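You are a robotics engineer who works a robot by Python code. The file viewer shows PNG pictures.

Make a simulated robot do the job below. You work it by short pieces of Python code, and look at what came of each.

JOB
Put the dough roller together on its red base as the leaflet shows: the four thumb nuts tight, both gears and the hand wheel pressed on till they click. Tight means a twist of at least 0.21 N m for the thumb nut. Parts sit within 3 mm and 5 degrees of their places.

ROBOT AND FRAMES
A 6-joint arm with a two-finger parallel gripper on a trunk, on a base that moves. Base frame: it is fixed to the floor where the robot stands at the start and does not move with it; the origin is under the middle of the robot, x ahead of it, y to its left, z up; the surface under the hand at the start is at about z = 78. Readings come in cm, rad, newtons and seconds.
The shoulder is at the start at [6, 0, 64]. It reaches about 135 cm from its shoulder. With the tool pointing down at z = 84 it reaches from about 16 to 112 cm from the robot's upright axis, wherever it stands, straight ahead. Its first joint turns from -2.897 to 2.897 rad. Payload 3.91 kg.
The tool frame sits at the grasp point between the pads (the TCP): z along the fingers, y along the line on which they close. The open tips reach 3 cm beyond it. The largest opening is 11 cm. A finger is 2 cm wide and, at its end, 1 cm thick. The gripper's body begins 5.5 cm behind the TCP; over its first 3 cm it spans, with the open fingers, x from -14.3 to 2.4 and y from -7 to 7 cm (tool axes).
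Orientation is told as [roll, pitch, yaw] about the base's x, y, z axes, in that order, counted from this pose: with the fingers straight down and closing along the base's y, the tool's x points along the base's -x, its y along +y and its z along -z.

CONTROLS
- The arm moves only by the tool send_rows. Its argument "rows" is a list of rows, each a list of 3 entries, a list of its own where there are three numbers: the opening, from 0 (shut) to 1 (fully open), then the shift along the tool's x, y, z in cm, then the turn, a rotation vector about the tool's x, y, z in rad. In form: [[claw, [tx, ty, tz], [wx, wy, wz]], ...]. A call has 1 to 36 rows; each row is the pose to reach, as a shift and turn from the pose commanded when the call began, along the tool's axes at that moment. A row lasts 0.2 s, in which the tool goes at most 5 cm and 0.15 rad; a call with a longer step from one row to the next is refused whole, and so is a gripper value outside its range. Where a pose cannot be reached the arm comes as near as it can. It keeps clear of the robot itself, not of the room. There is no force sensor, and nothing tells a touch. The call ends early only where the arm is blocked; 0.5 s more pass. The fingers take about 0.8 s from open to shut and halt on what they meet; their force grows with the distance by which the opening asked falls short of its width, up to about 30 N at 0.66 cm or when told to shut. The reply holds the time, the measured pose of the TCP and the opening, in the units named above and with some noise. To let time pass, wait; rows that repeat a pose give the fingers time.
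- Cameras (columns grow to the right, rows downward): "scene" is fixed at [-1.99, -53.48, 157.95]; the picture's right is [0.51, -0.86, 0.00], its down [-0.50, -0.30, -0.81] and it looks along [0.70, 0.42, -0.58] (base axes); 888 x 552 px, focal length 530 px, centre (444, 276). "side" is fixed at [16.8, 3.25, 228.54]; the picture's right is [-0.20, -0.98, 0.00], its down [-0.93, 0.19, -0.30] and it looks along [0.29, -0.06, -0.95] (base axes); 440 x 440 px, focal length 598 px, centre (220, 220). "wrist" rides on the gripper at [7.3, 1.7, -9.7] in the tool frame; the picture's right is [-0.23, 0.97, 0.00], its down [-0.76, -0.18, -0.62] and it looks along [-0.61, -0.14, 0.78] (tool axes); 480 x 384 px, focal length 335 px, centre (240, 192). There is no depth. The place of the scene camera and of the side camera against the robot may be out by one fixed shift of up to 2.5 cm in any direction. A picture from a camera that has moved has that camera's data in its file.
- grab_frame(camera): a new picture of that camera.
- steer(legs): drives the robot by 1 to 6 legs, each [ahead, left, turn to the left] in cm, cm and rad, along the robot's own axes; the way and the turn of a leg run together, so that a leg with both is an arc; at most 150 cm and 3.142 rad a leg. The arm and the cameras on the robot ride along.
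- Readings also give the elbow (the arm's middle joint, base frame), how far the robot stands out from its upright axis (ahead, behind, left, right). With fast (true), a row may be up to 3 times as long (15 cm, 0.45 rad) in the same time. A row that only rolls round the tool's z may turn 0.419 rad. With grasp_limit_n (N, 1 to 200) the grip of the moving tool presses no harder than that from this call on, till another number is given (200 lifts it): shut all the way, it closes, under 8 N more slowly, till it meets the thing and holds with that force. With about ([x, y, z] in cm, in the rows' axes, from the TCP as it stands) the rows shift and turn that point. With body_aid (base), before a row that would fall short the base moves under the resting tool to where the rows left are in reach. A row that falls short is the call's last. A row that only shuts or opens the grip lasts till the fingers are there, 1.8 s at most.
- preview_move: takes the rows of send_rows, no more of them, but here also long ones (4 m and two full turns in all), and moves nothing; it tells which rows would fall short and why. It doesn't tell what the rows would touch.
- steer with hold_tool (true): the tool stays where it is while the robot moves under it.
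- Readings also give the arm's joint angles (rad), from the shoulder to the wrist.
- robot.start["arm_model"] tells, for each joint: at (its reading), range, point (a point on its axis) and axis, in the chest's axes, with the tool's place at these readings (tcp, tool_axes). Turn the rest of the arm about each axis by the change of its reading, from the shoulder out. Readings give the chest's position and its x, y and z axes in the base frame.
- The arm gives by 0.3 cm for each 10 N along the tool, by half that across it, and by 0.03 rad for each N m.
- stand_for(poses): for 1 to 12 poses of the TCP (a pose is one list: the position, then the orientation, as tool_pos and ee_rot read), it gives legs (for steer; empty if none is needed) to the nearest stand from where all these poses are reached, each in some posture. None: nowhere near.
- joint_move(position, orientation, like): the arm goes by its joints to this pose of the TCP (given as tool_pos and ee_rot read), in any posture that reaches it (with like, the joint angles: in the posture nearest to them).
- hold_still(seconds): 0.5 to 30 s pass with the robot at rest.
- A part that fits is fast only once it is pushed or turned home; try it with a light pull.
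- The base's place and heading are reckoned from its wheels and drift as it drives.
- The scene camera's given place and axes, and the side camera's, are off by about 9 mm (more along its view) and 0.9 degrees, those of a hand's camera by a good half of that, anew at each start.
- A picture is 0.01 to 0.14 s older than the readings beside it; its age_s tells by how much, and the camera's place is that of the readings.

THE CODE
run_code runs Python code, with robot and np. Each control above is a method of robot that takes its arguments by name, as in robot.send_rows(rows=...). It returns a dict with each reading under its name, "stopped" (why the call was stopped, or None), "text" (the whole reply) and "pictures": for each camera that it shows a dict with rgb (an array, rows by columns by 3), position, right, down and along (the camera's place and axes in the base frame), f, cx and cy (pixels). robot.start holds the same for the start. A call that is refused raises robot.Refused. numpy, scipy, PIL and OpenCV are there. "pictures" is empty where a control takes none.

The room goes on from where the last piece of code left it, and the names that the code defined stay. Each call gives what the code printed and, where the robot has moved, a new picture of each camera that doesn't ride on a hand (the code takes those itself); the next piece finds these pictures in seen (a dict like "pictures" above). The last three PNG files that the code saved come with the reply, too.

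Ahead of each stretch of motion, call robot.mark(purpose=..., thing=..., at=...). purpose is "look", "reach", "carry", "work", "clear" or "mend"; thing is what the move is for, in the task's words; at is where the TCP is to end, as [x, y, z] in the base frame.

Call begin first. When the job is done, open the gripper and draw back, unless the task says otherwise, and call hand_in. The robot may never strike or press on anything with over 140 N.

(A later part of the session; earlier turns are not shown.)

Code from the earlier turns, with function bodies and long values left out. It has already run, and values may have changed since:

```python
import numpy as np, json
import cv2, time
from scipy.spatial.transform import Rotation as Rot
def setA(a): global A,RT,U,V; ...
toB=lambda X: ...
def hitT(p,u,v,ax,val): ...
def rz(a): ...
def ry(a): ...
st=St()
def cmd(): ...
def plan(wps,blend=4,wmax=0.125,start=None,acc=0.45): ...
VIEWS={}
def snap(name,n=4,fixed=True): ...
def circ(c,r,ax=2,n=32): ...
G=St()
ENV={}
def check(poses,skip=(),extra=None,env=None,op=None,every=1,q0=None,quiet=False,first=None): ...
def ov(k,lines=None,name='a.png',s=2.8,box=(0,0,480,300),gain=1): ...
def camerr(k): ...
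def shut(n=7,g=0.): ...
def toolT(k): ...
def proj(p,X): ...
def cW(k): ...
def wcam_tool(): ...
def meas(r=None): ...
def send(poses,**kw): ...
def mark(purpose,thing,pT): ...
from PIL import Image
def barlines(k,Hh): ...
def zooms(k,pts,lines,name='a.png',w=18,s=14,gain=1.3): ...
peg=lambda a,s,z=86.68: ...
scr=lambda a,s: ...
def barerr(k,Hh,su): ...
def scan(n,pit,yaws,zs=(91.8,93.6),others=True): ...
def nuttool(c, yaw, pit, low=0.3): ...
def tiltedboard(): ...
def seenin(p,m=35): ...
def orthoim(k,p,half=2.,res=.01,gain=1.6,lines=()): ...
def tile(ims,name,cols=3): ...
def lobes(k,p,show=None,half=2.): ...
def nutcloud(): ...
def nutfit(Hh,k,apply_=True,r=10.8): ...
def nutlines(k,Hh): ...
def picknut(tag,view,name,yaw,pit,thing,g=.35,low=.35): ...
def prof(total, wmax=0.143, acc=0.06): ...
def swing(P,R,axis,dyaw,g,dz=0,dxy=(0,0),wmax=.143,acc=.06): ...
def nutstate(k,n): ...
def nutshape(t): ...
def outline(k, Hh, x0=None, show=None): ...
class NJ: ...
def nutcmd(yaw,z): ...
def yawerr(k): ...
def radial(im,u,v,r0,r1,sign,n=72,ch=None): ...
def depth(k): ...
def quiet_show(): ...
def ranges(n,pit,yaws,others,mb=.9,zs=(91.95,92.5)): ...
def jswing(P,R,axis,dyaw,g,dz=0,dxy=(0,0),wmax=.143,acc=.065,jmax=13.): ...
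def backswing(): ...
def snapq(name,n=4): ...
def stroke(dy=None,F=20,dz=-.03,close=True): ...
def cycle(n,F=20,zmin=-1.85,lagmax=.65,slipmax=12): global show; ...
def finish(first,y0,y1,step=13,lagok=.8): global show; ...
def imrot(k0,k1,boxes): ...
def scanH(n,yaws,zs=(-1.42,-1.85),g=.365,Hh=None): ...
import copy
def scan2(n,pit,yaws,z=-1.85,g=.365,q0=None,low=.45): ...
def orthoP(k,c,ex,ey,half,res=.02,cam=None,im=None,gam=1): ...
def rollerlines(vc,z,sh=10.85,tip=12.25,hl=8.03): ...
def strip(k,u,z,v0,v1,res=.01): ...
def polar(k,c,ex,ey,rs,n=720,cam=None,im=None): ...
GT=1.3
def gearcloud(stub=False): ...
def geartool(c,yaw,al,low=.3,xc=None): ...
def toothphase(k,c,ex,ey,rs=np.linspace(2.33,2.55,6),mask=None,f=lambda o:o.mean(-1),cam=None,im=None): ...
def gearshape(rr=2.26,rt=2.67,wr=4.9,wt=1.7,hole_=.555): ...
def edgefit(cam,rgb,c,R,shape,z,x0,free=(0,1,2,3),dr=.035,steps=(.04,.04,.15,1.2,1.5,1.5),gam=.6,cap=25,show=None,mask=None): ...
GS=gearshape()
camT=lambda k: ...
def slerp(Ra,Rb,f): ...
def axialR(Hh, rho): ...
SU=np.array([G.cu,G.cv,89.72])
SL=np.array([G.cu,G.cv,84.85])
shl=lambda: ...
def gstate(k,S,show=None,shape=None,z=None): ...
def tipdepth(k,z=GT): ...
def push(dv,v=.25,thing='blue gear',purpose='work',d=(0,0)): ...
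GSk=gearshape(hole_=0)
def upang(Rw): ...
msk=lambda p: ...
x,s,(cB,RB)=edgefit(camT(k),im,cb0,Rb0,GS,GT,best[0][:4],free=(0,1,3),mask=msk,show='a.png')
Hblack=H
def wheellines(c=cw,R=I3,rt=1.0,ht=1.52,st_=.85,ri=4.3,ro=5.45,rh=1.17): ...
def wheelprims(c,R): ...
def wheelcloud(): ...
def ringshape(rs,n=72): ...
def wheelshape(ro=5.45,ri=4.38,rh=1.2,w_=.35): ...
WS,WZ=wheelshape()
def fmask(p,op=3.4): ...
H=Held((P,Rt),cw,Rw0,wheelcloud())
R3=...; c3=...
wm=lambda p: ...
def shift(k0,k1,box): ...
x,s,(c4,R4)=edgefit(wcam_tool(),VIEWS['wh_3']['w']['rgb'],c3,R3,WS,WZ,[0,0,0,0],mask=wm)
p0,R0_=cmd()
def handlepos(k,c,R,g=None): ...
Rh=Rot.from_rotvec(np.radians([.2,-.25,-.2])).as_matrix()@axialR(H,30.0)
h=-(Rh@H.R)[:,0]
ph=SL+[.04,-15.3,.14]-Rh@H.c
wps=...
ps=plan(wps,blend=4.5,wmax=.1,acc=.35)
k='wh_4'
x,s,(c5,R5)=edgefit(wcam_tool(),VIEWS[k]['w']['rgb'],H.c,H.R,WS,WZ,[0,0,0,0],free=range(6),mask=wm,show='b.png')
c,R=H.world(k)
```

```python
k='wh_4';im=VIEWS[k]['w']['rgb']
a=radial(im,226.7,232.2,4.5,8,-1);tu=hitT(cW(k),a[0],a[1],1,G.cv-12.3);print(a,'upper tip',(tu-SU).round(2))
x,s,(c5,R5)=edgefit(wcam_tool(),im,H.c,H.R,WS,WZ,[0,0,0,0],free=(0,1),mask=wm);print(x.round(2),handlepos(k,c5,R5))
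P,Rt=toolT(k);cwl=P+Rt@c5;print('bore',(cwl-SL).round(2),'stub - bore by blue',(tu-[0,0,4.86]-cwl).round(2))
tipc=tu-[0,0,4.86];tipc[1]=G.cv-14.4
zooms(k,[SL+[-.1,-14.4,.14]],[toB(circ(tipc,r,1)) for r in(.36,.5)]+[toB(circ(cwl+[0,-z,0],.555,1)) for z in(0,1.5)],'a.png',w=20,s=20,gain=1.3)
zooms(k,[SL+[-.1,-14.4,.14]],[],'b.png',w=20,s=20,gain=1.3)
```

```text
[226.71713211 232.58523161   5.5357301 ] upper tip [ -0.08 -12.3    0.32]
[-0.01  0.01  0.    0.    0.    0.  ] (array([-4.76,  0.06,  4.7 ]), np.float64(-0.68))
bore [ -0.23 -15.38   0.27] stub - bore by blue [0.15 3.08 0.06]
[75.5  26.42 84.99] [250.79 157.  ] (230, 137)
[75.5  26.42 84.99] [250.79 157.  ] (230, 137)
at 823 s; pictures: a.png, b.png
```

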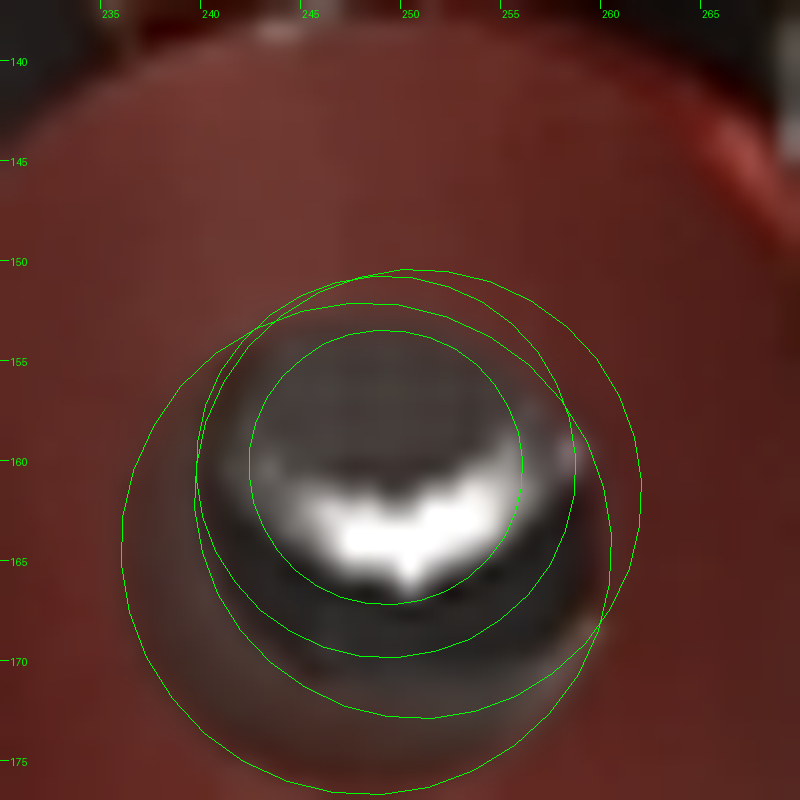

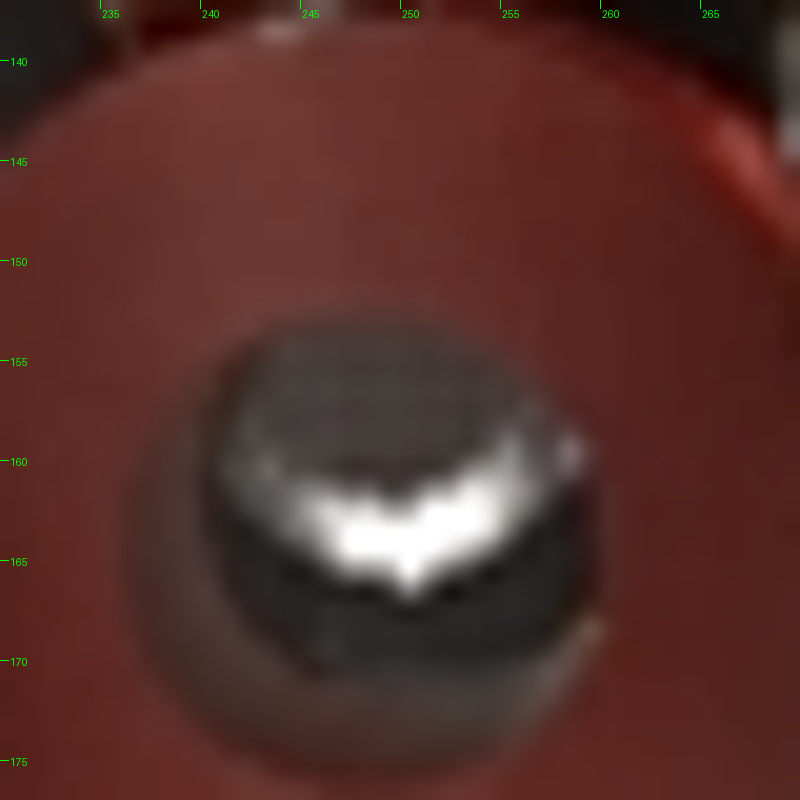

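```python
tip=hitT(cW(k),249.4,156.4,1,G.cv-14.4);mouth=hitT(cW(k),251.0,160.4,1,cwl[1]);print('stub',(tip-SL).round(2),'mouth',(mouth-SL).round(2),'model mouth',(cwl-SL).round(2))
cK,RK=Hblack.world('g2_6');cK0=SL+[-.1,-11.03,.2]
def km(p):
    hub=np.hypot(p[:,0]-248,p[:,1]-164)>29
    return hub&(((p[:,1]<140)&(p[:,0]>214)&(p[:,0]<231))|((p[:,1]<123)&(p[:,0]>253)&(p[:,0]<282))|((p[:,1]>185)&(p[:,0]>224)&(p[:,0]<247))|((p[:,1]>180)&(p[:,0]>266)&(p[:,0]<277)))
best=max((edgefit(camT(k),im,cK0,RK,GSk,GT,[a_,b_,0,0],free=(0,1,3),mask=km) for a_ in(-.1,.1) for b_ in(-.1,.1)),key=lambda r:r[1])
x,s,(cK1,RK1)=edgefit(camT(k),im,cK0,RK,GSk,GT,best[0][:4],free=(0,1,3),mask=km,show='a.png');print(x.round(2),s,'black gear centre',(cK1-SL).round(2))
print('pFR tip',hitT(cW(k),483/2.8,421/2.8,1,34.78).round(2),'(g1_3: 82.16, 87.15)')
```

```text
stub [ -0.02 -14.4    0.13] mouth [ -0.21 -15.38   0.21] model mouth [ -0.23 -15.38   0.27]
[0.09 0.05 0.   4.93 0.   0.  ] 22.1 black gear centre [ -0.02 -11.03   0.14]
pFR tip [81.97 34.78 87.26] (g1_3: 82.16, 87.15)
at 823 s; pictures: a.png
```

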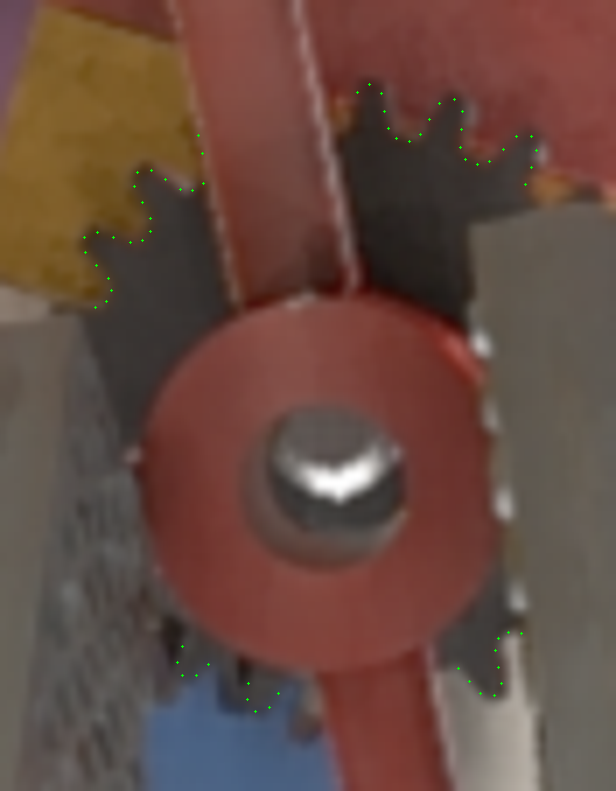

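```python
for kk in('g2_3','g2_4','g2_5','g2_6','g2_7'):
    im_=VIEWS[kk]['w']['rgb'];cKk,RKk=Hblack.world(kk)
    if kk=='g2_7': cKk,RKk=cKk+[0,.25,0],RKk
    x,s,(cK2,RK2)=edgefit(camT(kk),im_,cKk,RKk,GSk,GT,[0,0,0,0],free=(0,1,2,3) if kk=='g2_7' else (0,1,3))
    mb=lambda p:(p[:,1]>226)&(p[:,1]<268-(p[:,0]-260)*.11)
    b=max((edgefit(camT(kk),im_,SU+[-.1,-11.0,.15],RB,GS,GT,[0,a_,0,p_],free=(0,1,3),mask=mb) for p_ in(-4,0,4) for a_ in(-.1,.1)),key=lambda r:r[1])
    t=b[2][1][:,0];print(kk,'black',(cK2-SL).round(2),upang(RK2).round(1),s,'| blue',(b[2][0]-SU).round(2),((np.degrees(np.arctan2(t[0],-t[2]))+7.5)%15-7.5).round(1),b[1])
print('now black',upang(RK1).round(1))
A=ov('g2_6',[],'a.png',gain=1.5,box=(170,90,350,290),s=4);B=ov('g2_7',[],'a.png',gain=1.5,box=(170,90,350,290),s=4);out=Image.new('RGB',(1440,800));out.paste(A,(0,0));out.paste(B,(720,0));out.save('a.png')
ov('wh_4',[],'b.png',gain=1.5,box=(195,170,305,280),s=8)
```

```text
g2_3 black [ -0.06 -13.42   0.1 ] 4.6 22.7 | blue [ -0.13 -11.     0.17] -3.4 23.1
g2_4 black [ -0.12 -11.28   0.17] 3.7 21.4 | blue [ -0.11 -11.     0.19] -3.4 22.0
g2_5 black [ -0.06 -10.54   0.06] 4.2 21.4 | blue [ -0.08 -11.     0.13] -3.3 23.8
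g2_6 black [ -0.   -10.83   0.12] 4.0 21.7 | blue [ -0.04 -11.     0.22] -3.1 23.8
g2_7 black [ -0.03 -11.25   0.07] 14.3 23.3 | blue [ -0.04 -11.     0.22] -3.1 22.4
now black 14.2
at 823 s; pictures: a.png, b.png
```

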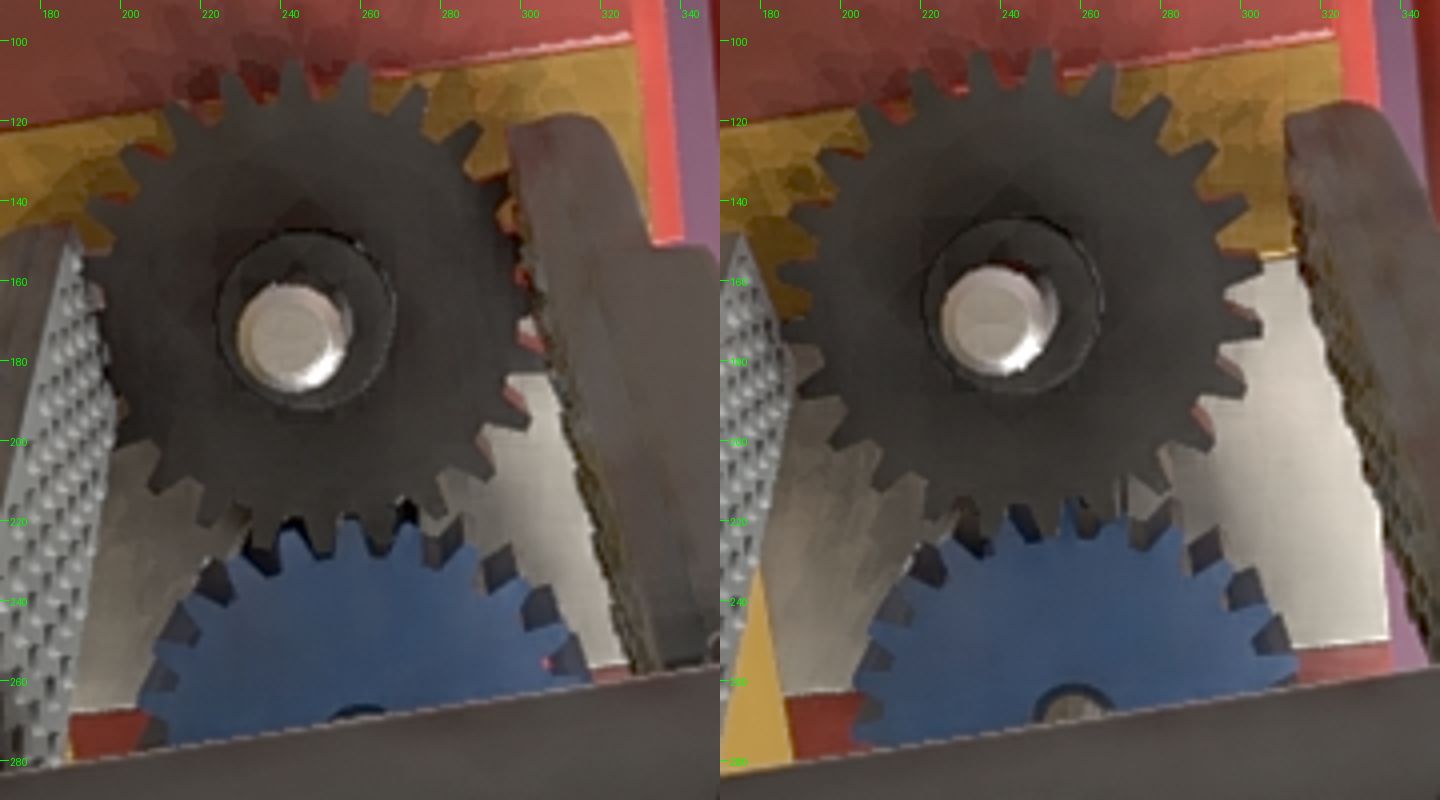

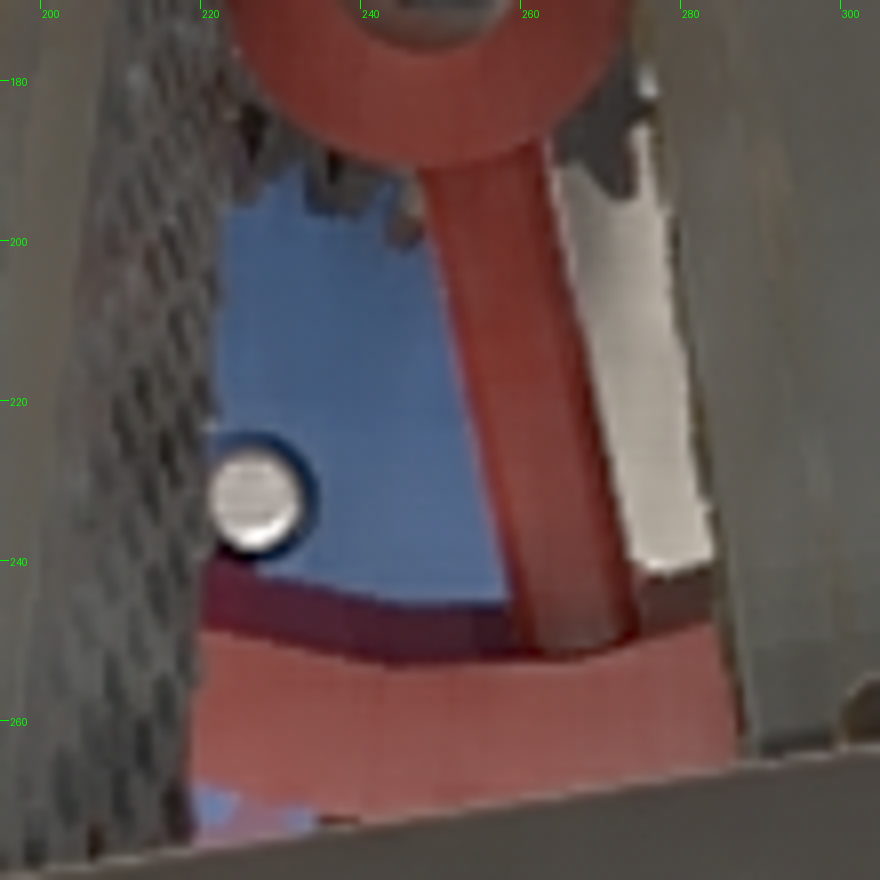

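```python
H.c=c5.copy()
p0,R0_=cmd();p1=p0+[.18,.45,-.11];p2=p0+[.18,2.15,-.11]
Rc=ry(-4)@R0_;d=R0_@H.c-Rc@H.c
ps=plan([dict(p=p1+d,R=Rc,v=.45),dict(p=p2+d,v=.4)],blend=.2);check(ps,extra=H.cloud,op=2.4)
mark('carry','hand wheel',p2);send(ps)
def wstate(k,show='b.png'):
    snapq(k,6);x,s,(c,R)=edgefit(wcam_tool(),VIEWS[k]['w']['rgb'],H.c,H.R,WS,WZ,[0,0,0,0],free=(0,1,2),mask=wm)
    P,Rt=toolT(k);Pm,Rm=meas();Pc,Rc=cmd();print(k,'in hand',x[:3].round(2),s,handlepos(k,c,R),'| face: cam',(P+Rt@H.c-SL).round(2),'read',(Pm+Rm@H.c-SL).round(2),'cmd',(Pc+Rc@H.c-SL).round(2))
    ov(k,[],show,gain=1.4,box=(130,30,410,280),s=4)
wstate('wh_5')
```

```text
7 rows; q end [  -8.   11.    0.  115.   90.   46. -155.] max step [0. 1. 0. 0. 2. 1. 4.] 
   [(0.02, 'blackB', 'held', 3), (0.83, 'blueB', 'held', 6), (0.83, 'steelB', 'held', 6), (0.87, 'whiteB', 'held', 6), (1.47, 'table', 'held', 1), (1.53, 'plate', 'held', 6), (2.14, 'trails', 'cam', 0), (2.54, 'mat', 'cam', 1)]
t 825.2 stop None | meas T [75.2  23.19 85.63] err [-0.08 -0.19  0.03] roterr [-0.1   0.37  0.06] open 2.35 q [-0.131, 0.176, 0.0, 2.004, 1.566, 0.813, -2.695]
wh_5 in hand [ 0.03 -0.02  0.01] 20.5 (array([-4.8 ,  0.06,  4.7 ]), np.float64(-0.74)) | face: cam [  0.02 -13.32  -0.09] read [  0.12 -13.34   0.05] cmd [  0.2  -13.15   0.04]
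at 825 s; pictures: scene, side, b.png
```

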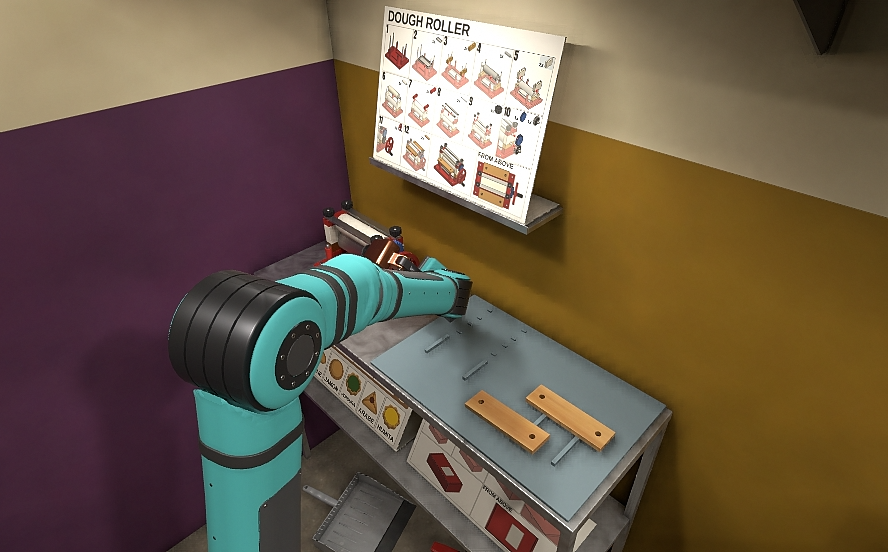

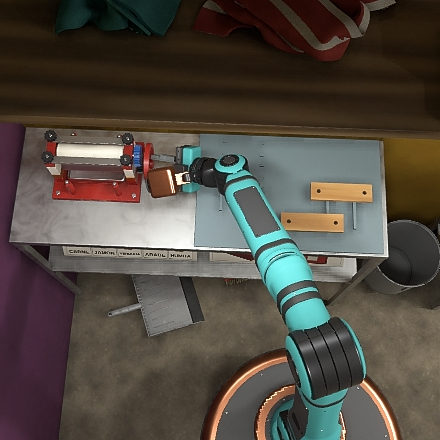

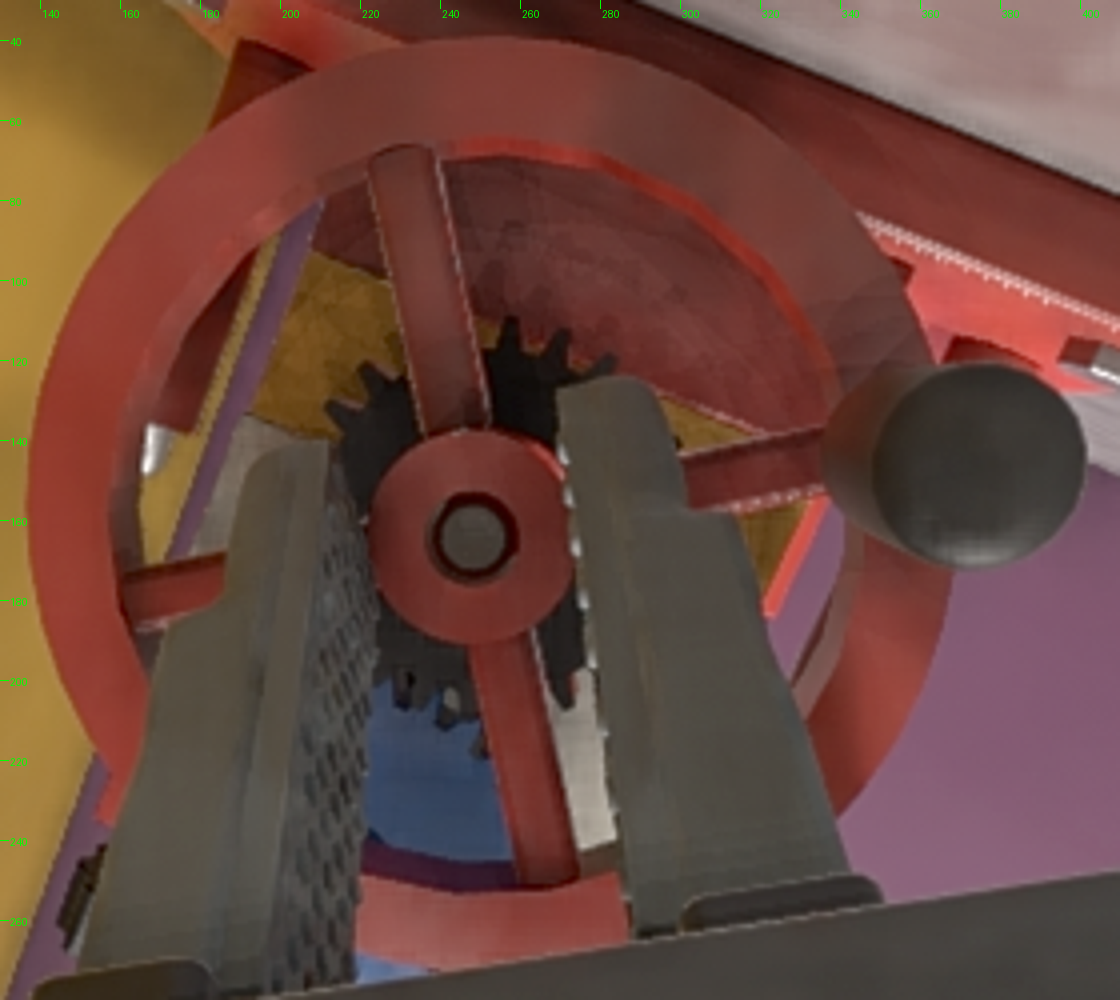

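```python
push(1.75,v=.27,thing='hand wheel');wstate('wh_6')
```

```text
t 826.9 stop None | meas T [75.36 23.92 85.75] err [ 0.08 -1.22  0.15] roterr [-0.43  0.38 -0.09] open 2.35 q [-0.147, 0.18, 0.0, 1.995, 1.56, 0.794, -2.681]
wh_6 in hand [ 0.03  0.01 -0.03] 20.3 (array([-4.84, -0.02,  4.7 ]), np.float64(0.24)) | face: cam [  0.   -12.51   0.06] read [  0.28 -12.62   0.15] cmd [  0.2  -11.4    0.04]
at 827 s; pictures: scene, side, b.png
```

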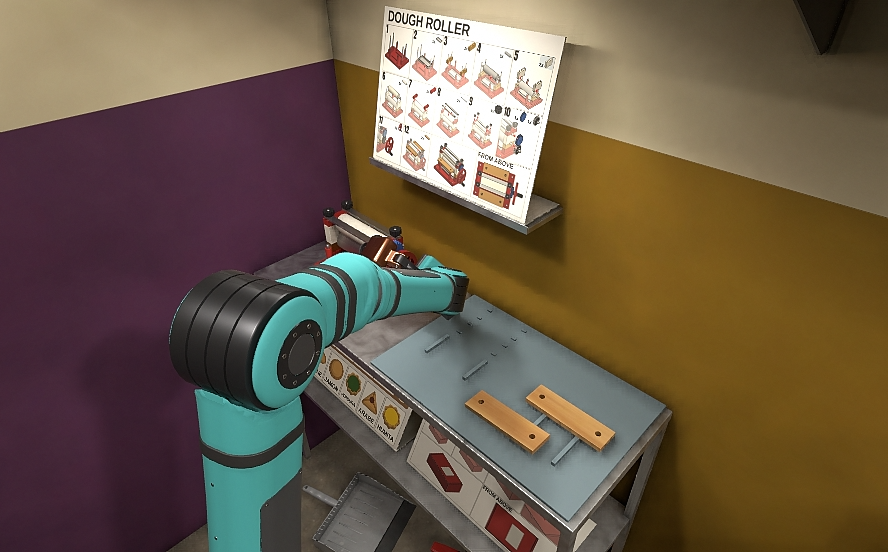

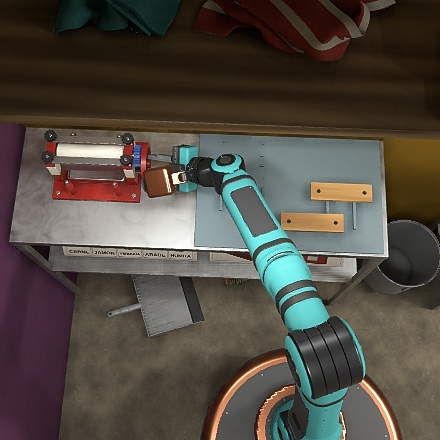

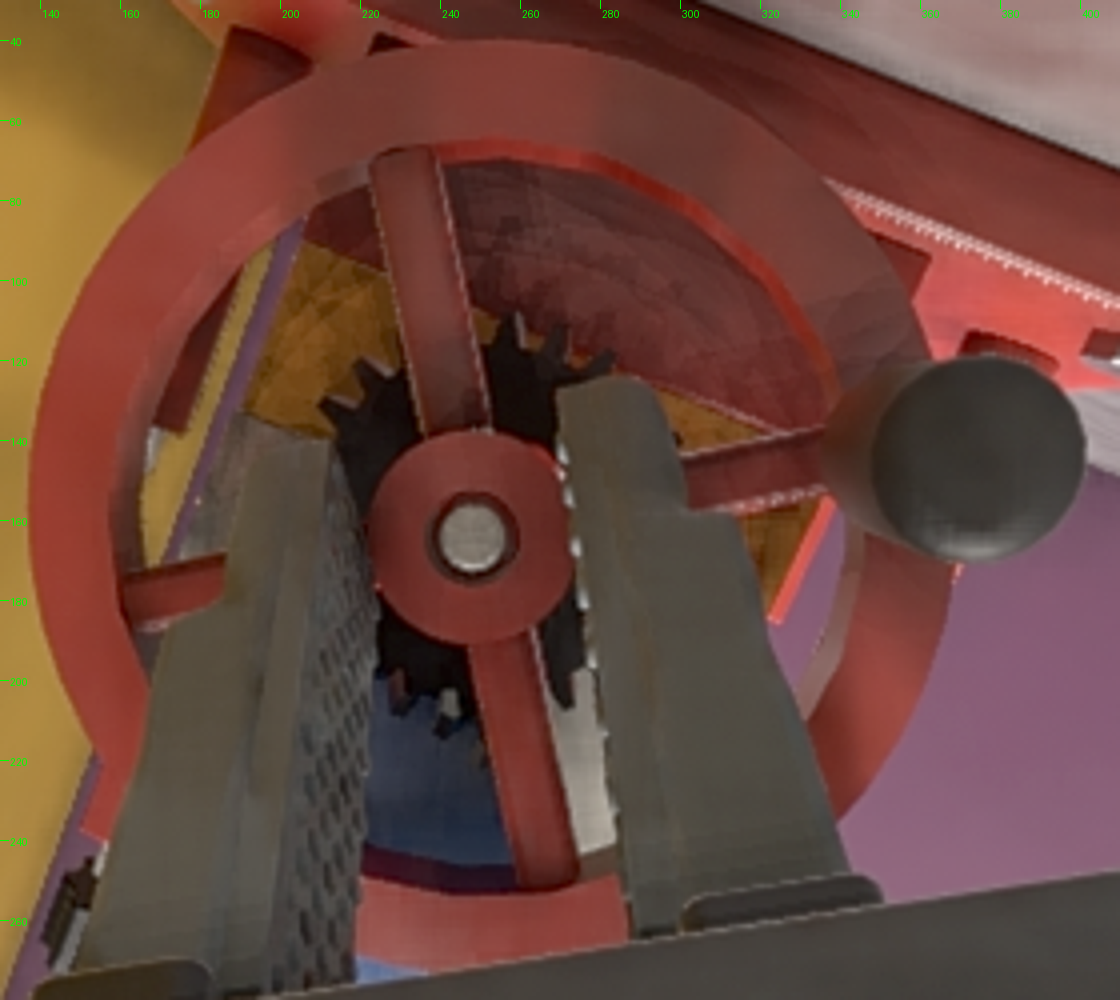

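```python
push(-1.75,v=.45,thing='hand wheel');wstate('wh_7')
for kk in('wh_5','wh_6','wh_7'):
    im_=VIEWS[kk]['w']['rgb'];print(kk,radial(im_,248,164,6.3,9.8,-1).round(2),radial(im_,248,164,10,13.5,1).round(2))
```

```text
t 828.3 stop None | meas T [75.17 23.46 85.61] err [-0.11  0.08  0.01] roterr [0.08 0.44 0.32] open 2.35 q [-0.134, 0.178, 0.0, 2.0, 1.567, 0.813, -2.693]
wh_7 in hand [ 0.03 -0.01 -0.02] 20.5 (array([-4.82,  0.03,  4.7 ]), np.float64(-0.3)) | face: cam [ -0.1  -12.85   0.16] read [  0.06 -13.07   0.05] cmd [  0.2  -13.15   0.04]
wh_5 [248.29 164.48   7.85] [248.08 164.71  11.79]
wh_6 [248.21 164.49   8.07] [248.22 164.59  11.81]
wh_7 [248.18 164.53   8.06] [248.23 164.61  11.83]
at 828 s; pictures: scene, side, b.png
```

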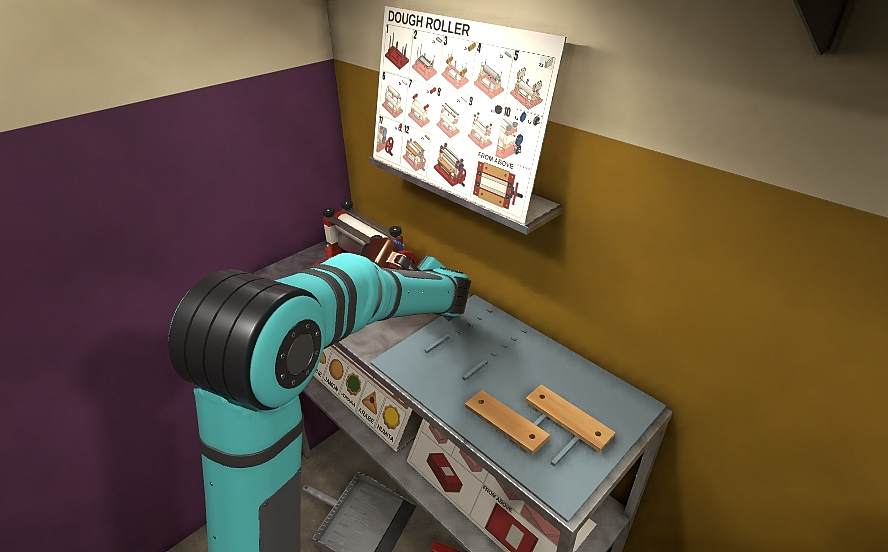

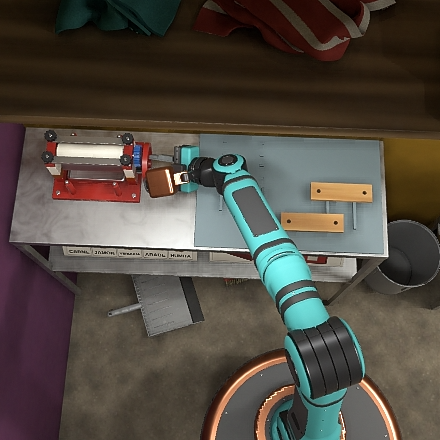

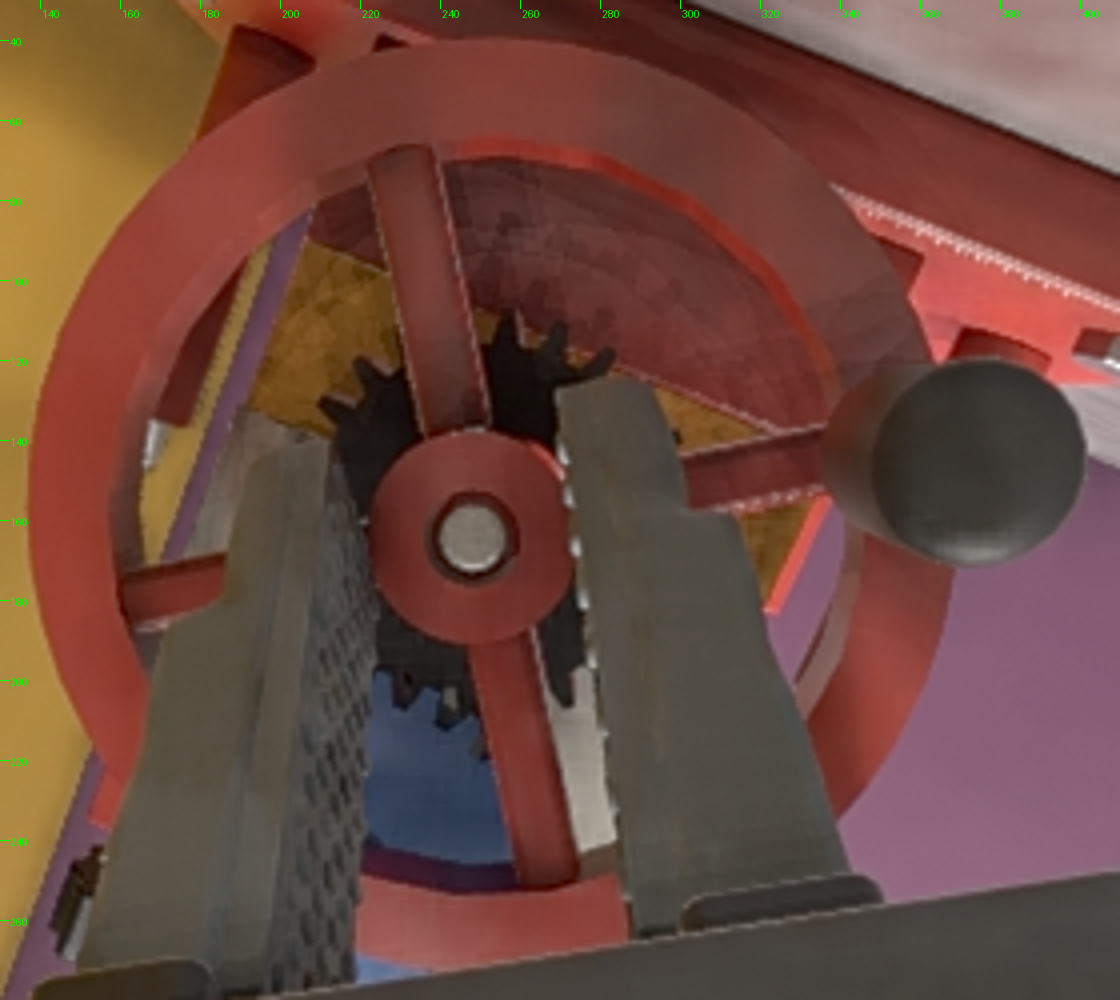

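```python
p0,R0_=cmd();mark('clear','hand wheel',p0);send([(p0+[0,.22,0],R0_,0.),(p0+[0,.22,0],R0_,.3)])
k='wh_8';snap(k,6)
x,s,(c8,R8)=edgefit(wcam_tool(),VIEWS[k]['w']['rgb'],H.c,H.R,WS,WZ,[0,0,0,0],free=(0,1,2),mask=lambda p:fmask(p)&(p[:,1]<272));print(x.round(2),s)
ov(k,[],'a.png',gain=1.4)
```

```text
t 829.0 stop None | meas T [75.19 23.31 85.8 ] err [-0.09 -0.29  0.2 ] roterr [0.08 0.44 0.26] open 3.35 q [-0.136, 0.178, 0.0, 1.998, 1.566, 0.813, -2.69]
[-0.07 -0.03 -0.14  0.    0.    0.  ] 21.4
at 829 s; pictures: scene, side, a.png
```

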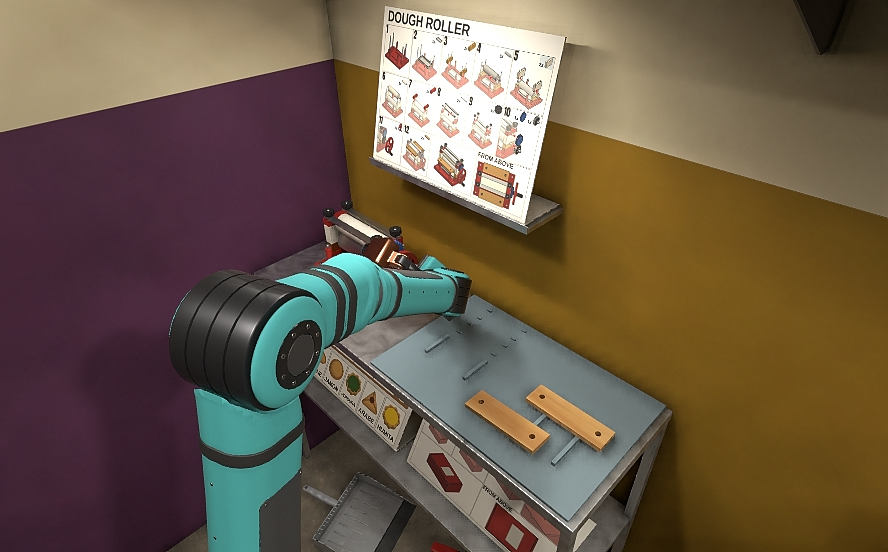

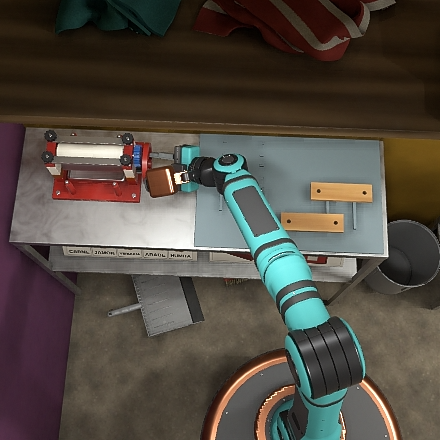

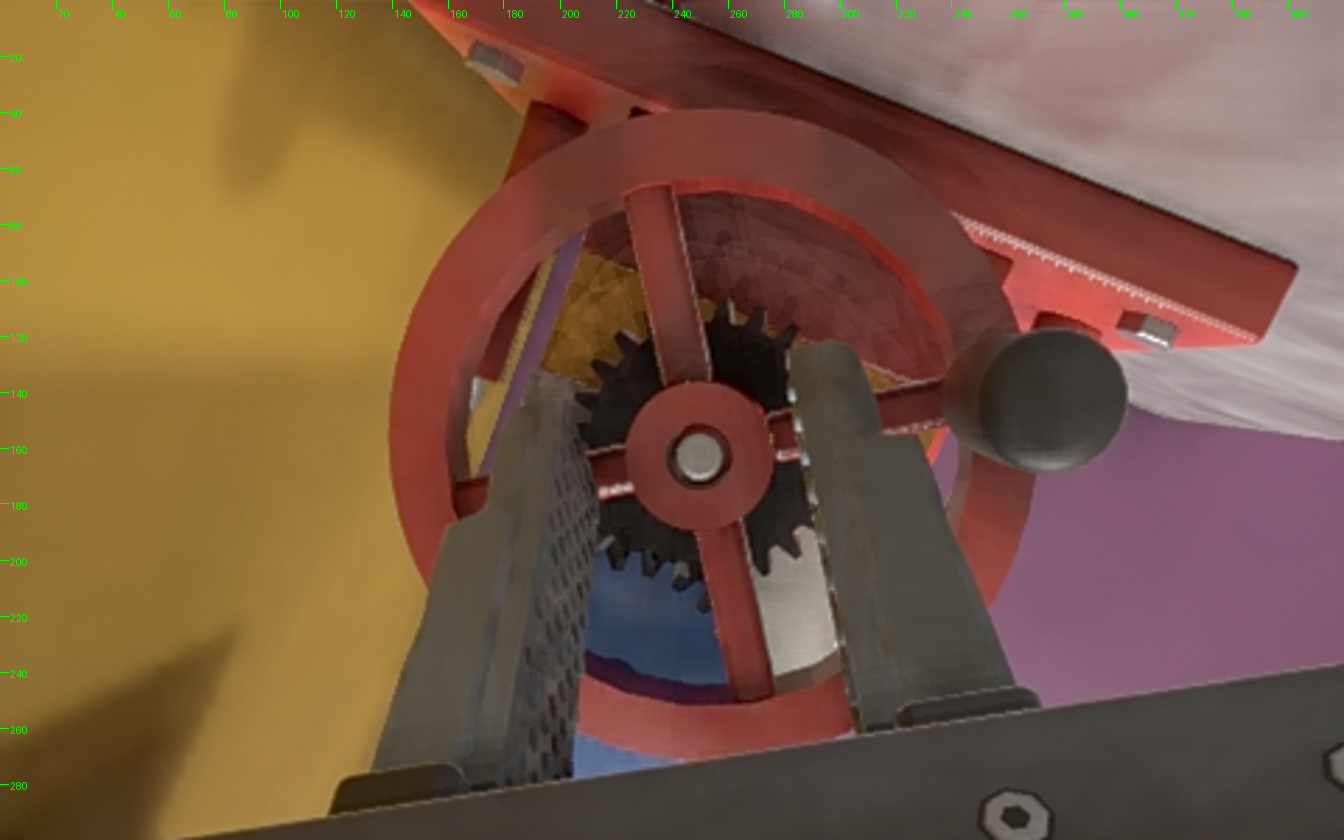

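```python
hp=handlepos('wh_8',c8,R8);P,Rt=toolT('wh_8');h=Rt@R8@(hp[0]*[1,1,0]);hang=np.degrees(np.arctan2(-h[0],h[2]));print('handle at',hang,hp)
p0,R0_=cmd();a=p0+R0_@c8;print((a-SL).round(2))
def vswing(P,R,a,drho,g,dv=0,bump=0,wmax=.11,acc=.05):
    out=[]
    for f in prof(abs(np.radians(drho)),wmax,acc):
        Q=ry(-drho*f);out.append((a+Q@(P-a)+[0,dv*f-bump*np.sin(np.pi*f),0],Q@R,g))
    return out
ENV['wheelB']=wheelprims(SL+[0,-13.05,.1],(RT.T@VIEWS['wh_8']['cmd'][1])@R8)
ps=vswing(p0,R0_,a,-53,.3,dv=.1,bump=.2);check(ps)
```

```text
handle at 124.86384340519453 (array([-4.78, -0.01,  4.7 ]), np.float64(0.08))
[  0.16 -12.79  -0.03]
10 rows; q end [ -5.  18.   0. 103.  70.  70. -94.] max step [0. 1. 0. 1. 4. 3. 8.] 
   [(0.21, 'wheelB', 'tip', 9), (0.93, 'blackB', 'tip', 9), (1.97, 'steelB', 'tip', 9), (2.24, 'trails', 'cam', 1), (2.43, 'blueB', 'tip', 0), (2.61, 'mat', 'cam', 0), (3.22, 'cleats', 'cam', 3), (3.4, 'whiteR', 'tip', 9), (3.41, 'brassR', 'tip', 9)]
at 829 s; pictures: none, as the robot has not moved
```

```python
mark('work','hand wheel',ps[-1][0]);Rprev=RT.T@VIEWS['wh_8']['cmd'][1];send(ps)
k='wh_9';snap(k,6);p1,R1=cmd();cg=R1.T@(a-p1);Rg_=R1.T@Rprev@R8
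x,s,(c9,R9)=edgefit(wcam_tool(),VIEWS[k]['w']['rgb'],cg,Rg_,WS,WZ,[0,0,0,0],free=(0,1,2,3),mask=lambda p:fmask(p)&(p[:,1]<272),show='a.png');print(x.round(2),s,c9.round(2),'was',H.c.round(2))
print('leading corner in wheel frame',(R9.T@(np.array([-1,0,3.])-c9)).round(2),'shift wanted (world)',(R1@(c9-H.c)).round(2))
```

```text
t 831.5 stop None | meas T [76.03 23.47 85.73] err [-0.07 -0.23  0.05] roterr [-0.05  0.12 -0.06] open 3.35 q [-0.091, 0.3, 0.0, 1.801, 1.211, 1.218, -1.634]
[ 0.06  0.08  0.   -0.57  0.    0.  ] 20.8 [-1.36  0.1   4.18] was [-1.29 -0.    4.18]
leading corner in wheel frame [0.26 0.08 1.21] shift wanted (world) [-0.07  0.04  0.09]
at 831 s; pictures: scene, side, a.png
```

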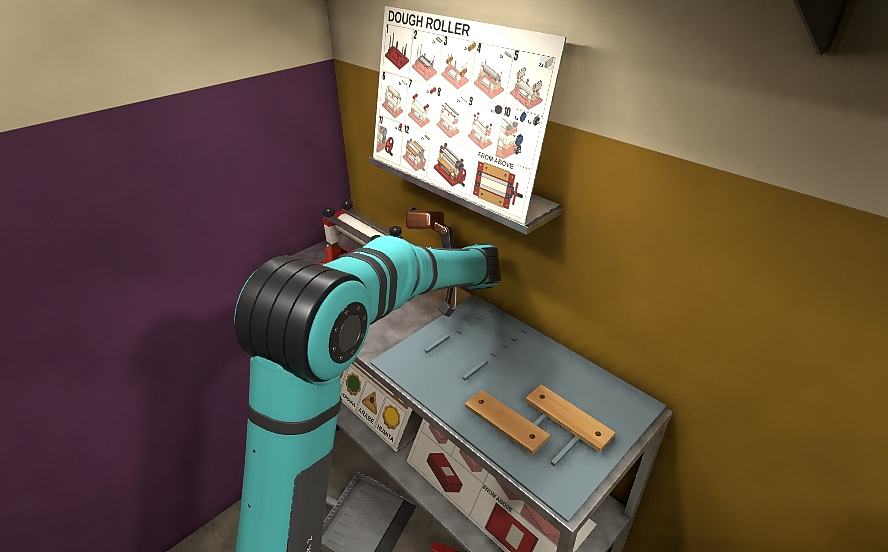

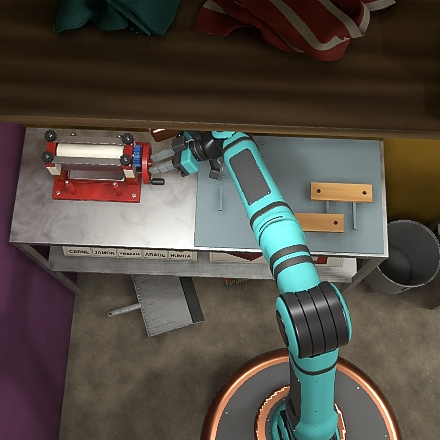

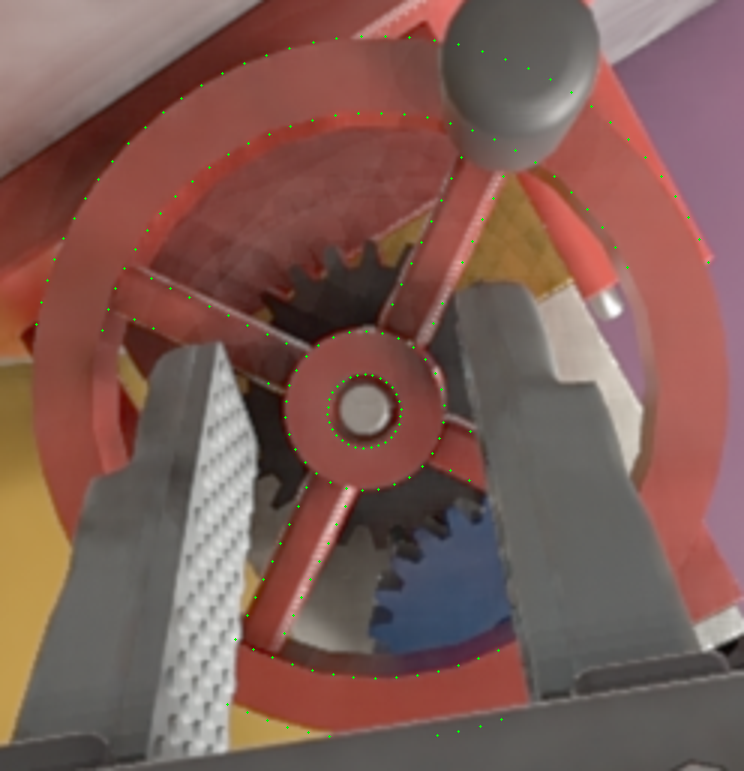

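```python
Hold=H;H=copy.copy(H);H.c=np.array([-1.29,0,4.14]);H.R=R9.copy()
p0,R0_=cmd();p1=p0+[-.07,.13,.09];send([(p1,R0_,.3)]);shut(7.5)
if 2.2<st.r['opening']<2.6:
    a=p1+R0_@H.c;ps=vswing(p1,R0_,a,55,0.,dv=.12);ENV_=ENV.pop('wheelB');check(ps,op=2.4)
    mark('work','hand wheel',ps[-1][0]);send(ps,grasp_limit_n=20)
k='wh_10';snap(k,6)
x,s,(cA,RA)=edgefit(wcam_tool(),VIEWS[k]['w']['rgb'],H.c,H.R,WS,WZ,[0,0,0,0],free=(0,1,2,3),mask=wm,show='a.png');print(x.round(2),s,cA.round(2))
P,Rt=toolT(k);h=-(Rt@RA)[:,0];Pm,Rm=meas();print('handle at',np.degrees(np.arctan2(-h[0],h[2]))%360,'face read',(Pm+Rm@cA-SL).round(2),'cam',(P+Rt@cA-SL).round(2))
```

```text
t 832.0 stop None | meas T [75.84 23.58 85.94] err [-0.19 -0.26  0.17] roterr [-0.05  0.12 -0.06] open 3.35 q [-0.093, 0.3, 0.0, 1.799, 1.211, 1.218, -1.63]
t 833.2 stop None | meas T [75.91 23.64 85.86] err [-0.12 -0.2   0.09] roterr [-0.27  0.21 -0.16] open 2.36 q [-0.094, 0.3, 0.0, 1.799, 1.21, 1.216, -1.628]
10 rows; q end [  -8.   11.    0.  115.   92.   45. -158.] max step [0. 1. 0. 1. 4. 3. 9.] 
   [(0.58, 'blackB', 'tip', 0), (1.53, 'steelB', 'tip', 9), (2.01, 'blueB', 'tip', 9), (2.43, 'trails', 'cam', 7), (2.5, 'mat', 'cam', 9), (3.07, 'cleats', 'cam', 9), (3.14, 'brassR', 'tip', 8), (3.2, 'whiteR', 'tip', 5)]
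t 835.8 stop None | meas T [75.09 23.82 85.57] err [-0.15 -0.13 -0.05] roterr [-0.02  0.15  0.02] open 2.3 q [-0.143, 0.176, 0.0, 2.007, 1.602, 0.794, -2.751]
[-0.05 -0.04  0.07  2.18  0.    0.  ] 17.8 [-1.2  -0.01  4.11]
handle at 181.7096740793377 face read [  0.07 -12.82  -0.01] cam [ -0.07 -12.64   0.11]
at 836 s; pictures: scene, side, a.png
```

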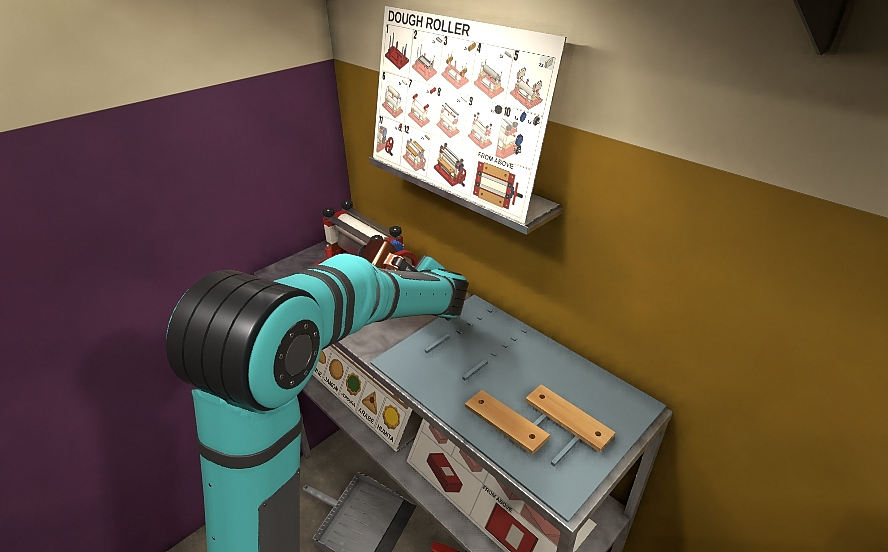

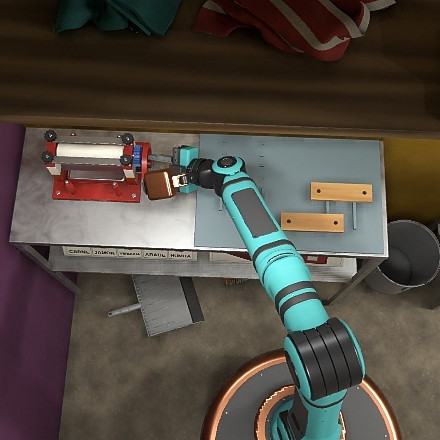

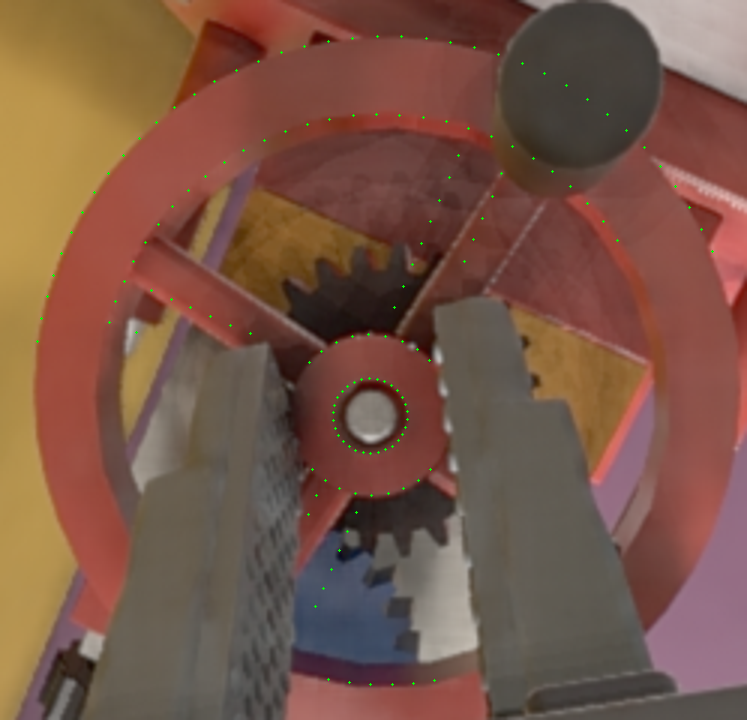

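```python
b=max((edgefit(wcam_tool(),VIEWS[k]['w']['rgb'],cA,H.R,WS,WZ,[0,0,0,p_],free=(0,1,2,3),mask=wm) for p_ in(-6,-8,-10,-12)),key=lambda r:r[1])
x,s,(cA,RA)=edgefit(wcam_tool(),VIEWS[k]['w']['rgb'],cA,H.R,WS,WZ,b[0][:4],free=(0,1,2,3),mask=wm,show='a.png');print(x.round(2),s,cA.round(2))
P,Rt=toolT(k);h=-(Rt@RA)[:,0];print('handle at',np.degrees(np.arctan2(-h[0],h[2]))%360,np.degrees(st.q).round(1))
print('corner',(RA.T@(np.array([-1,0,3.])-cA)).round(2))
p0,R0_=cmd();a=p0+R0_@cA;check(vswing(p0,R0_,a,8.5,0.),op=2.4)
```

```text
[-0.    0.   -0.02 -8.41  0.    0.  ] 20.4 [-1.21 -0.01  4.12]
handle at 171.11586329845488 [  -8.2   10.1    0.   115.    91.8   45.5 -157.6]
corner [0.25 0.27 1.08]
row 2 IK 0.0 [  -9.   10.    0.  117.  100.   44. -172.]
3 rows; q end [  -9.   10.    0.  117.  100.   44. -172.] max step [0. 1. 0. 1. 4. 1. 7.] 
   [(0.66, 'blackB', 'tip', 0), (1.53, 'steelB', 'tip', 0), (1.81, 'blueB', 'tip', 2), (2.28, 'mat', 'cam', 2), (2.58, 'trails', 'cam', 0), (2.78, 'cleats', 'cam', 2)]
at 836 s; pictures: a.png
```

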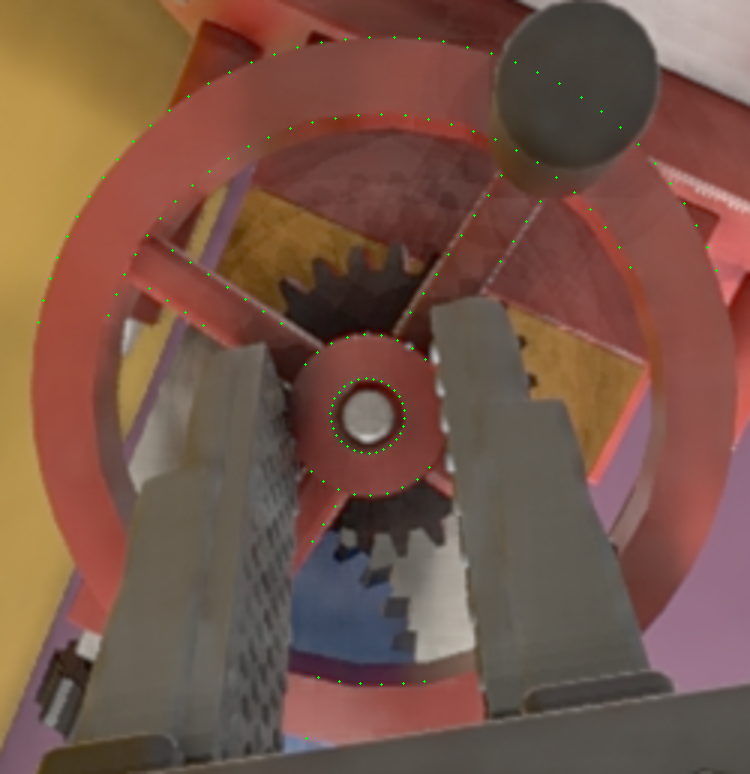

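```python
ps=vswing(p0,R0_,a,7.5,0.);check(ps,op=2.4);mark('work','hand wheel',ps[-1][0]);send(ps)
k='wh_11';snap(k,6)
x,s,(cA,RA)=edgefit(wcam_tool(),VIEWS[k]['w']['rgb'],cA,RA,WS,WZ,[0,0,0,0],free=(0,1,2,3),mask=wm,show='a.png');print(x.round(2),s,cA.round(2))
P,Rt=toolT(k);h=-(Rt@RA)[:,0];Pm,Rm=meas();print('handle at',np.degrees(np.arctan2(-h[0],h[2]))%360,'face read',(Pm+Rm@cA-SL).round(2),'cam',(P+Rt@cA-SL).round(2))
```

```text
3 rows; q end [  -9.   10.    0.  116.   99.   44. -170.] max step [0. 1. 0. 1. 3. 1. 6.] 
   [(0.66, 'blackB', 'tip', 0), (1.53, 'steelB', 'tip', 0), (1.83, 'blueB', 'tip', 2), (2.3, 'mat', 'cam', 2), (2.57, 'trails', 'cam', 0), (2.81, 'cleats', 'cam', 2)]
t 836.9 stop None | meas T [75.12 23.82 85.63] err [-0.02 -0.13  0.09] roterr [-0.09  0.21  0.07] open 2.3 q [-0.15, 0.169, 0.0, 2.033, 1.71, 0.775, -2.953]
[ 0.   -0.    0.03  0.14  0.    0.  ] 20.0 [-1.2  -0.01  4.1 ]
handle at 178.71107061357594 face read [  0.19 -12.83   0.13] cam [ -0.01 -12.73   0.07]
at 837 s; pictures: scene, side, a.png
```

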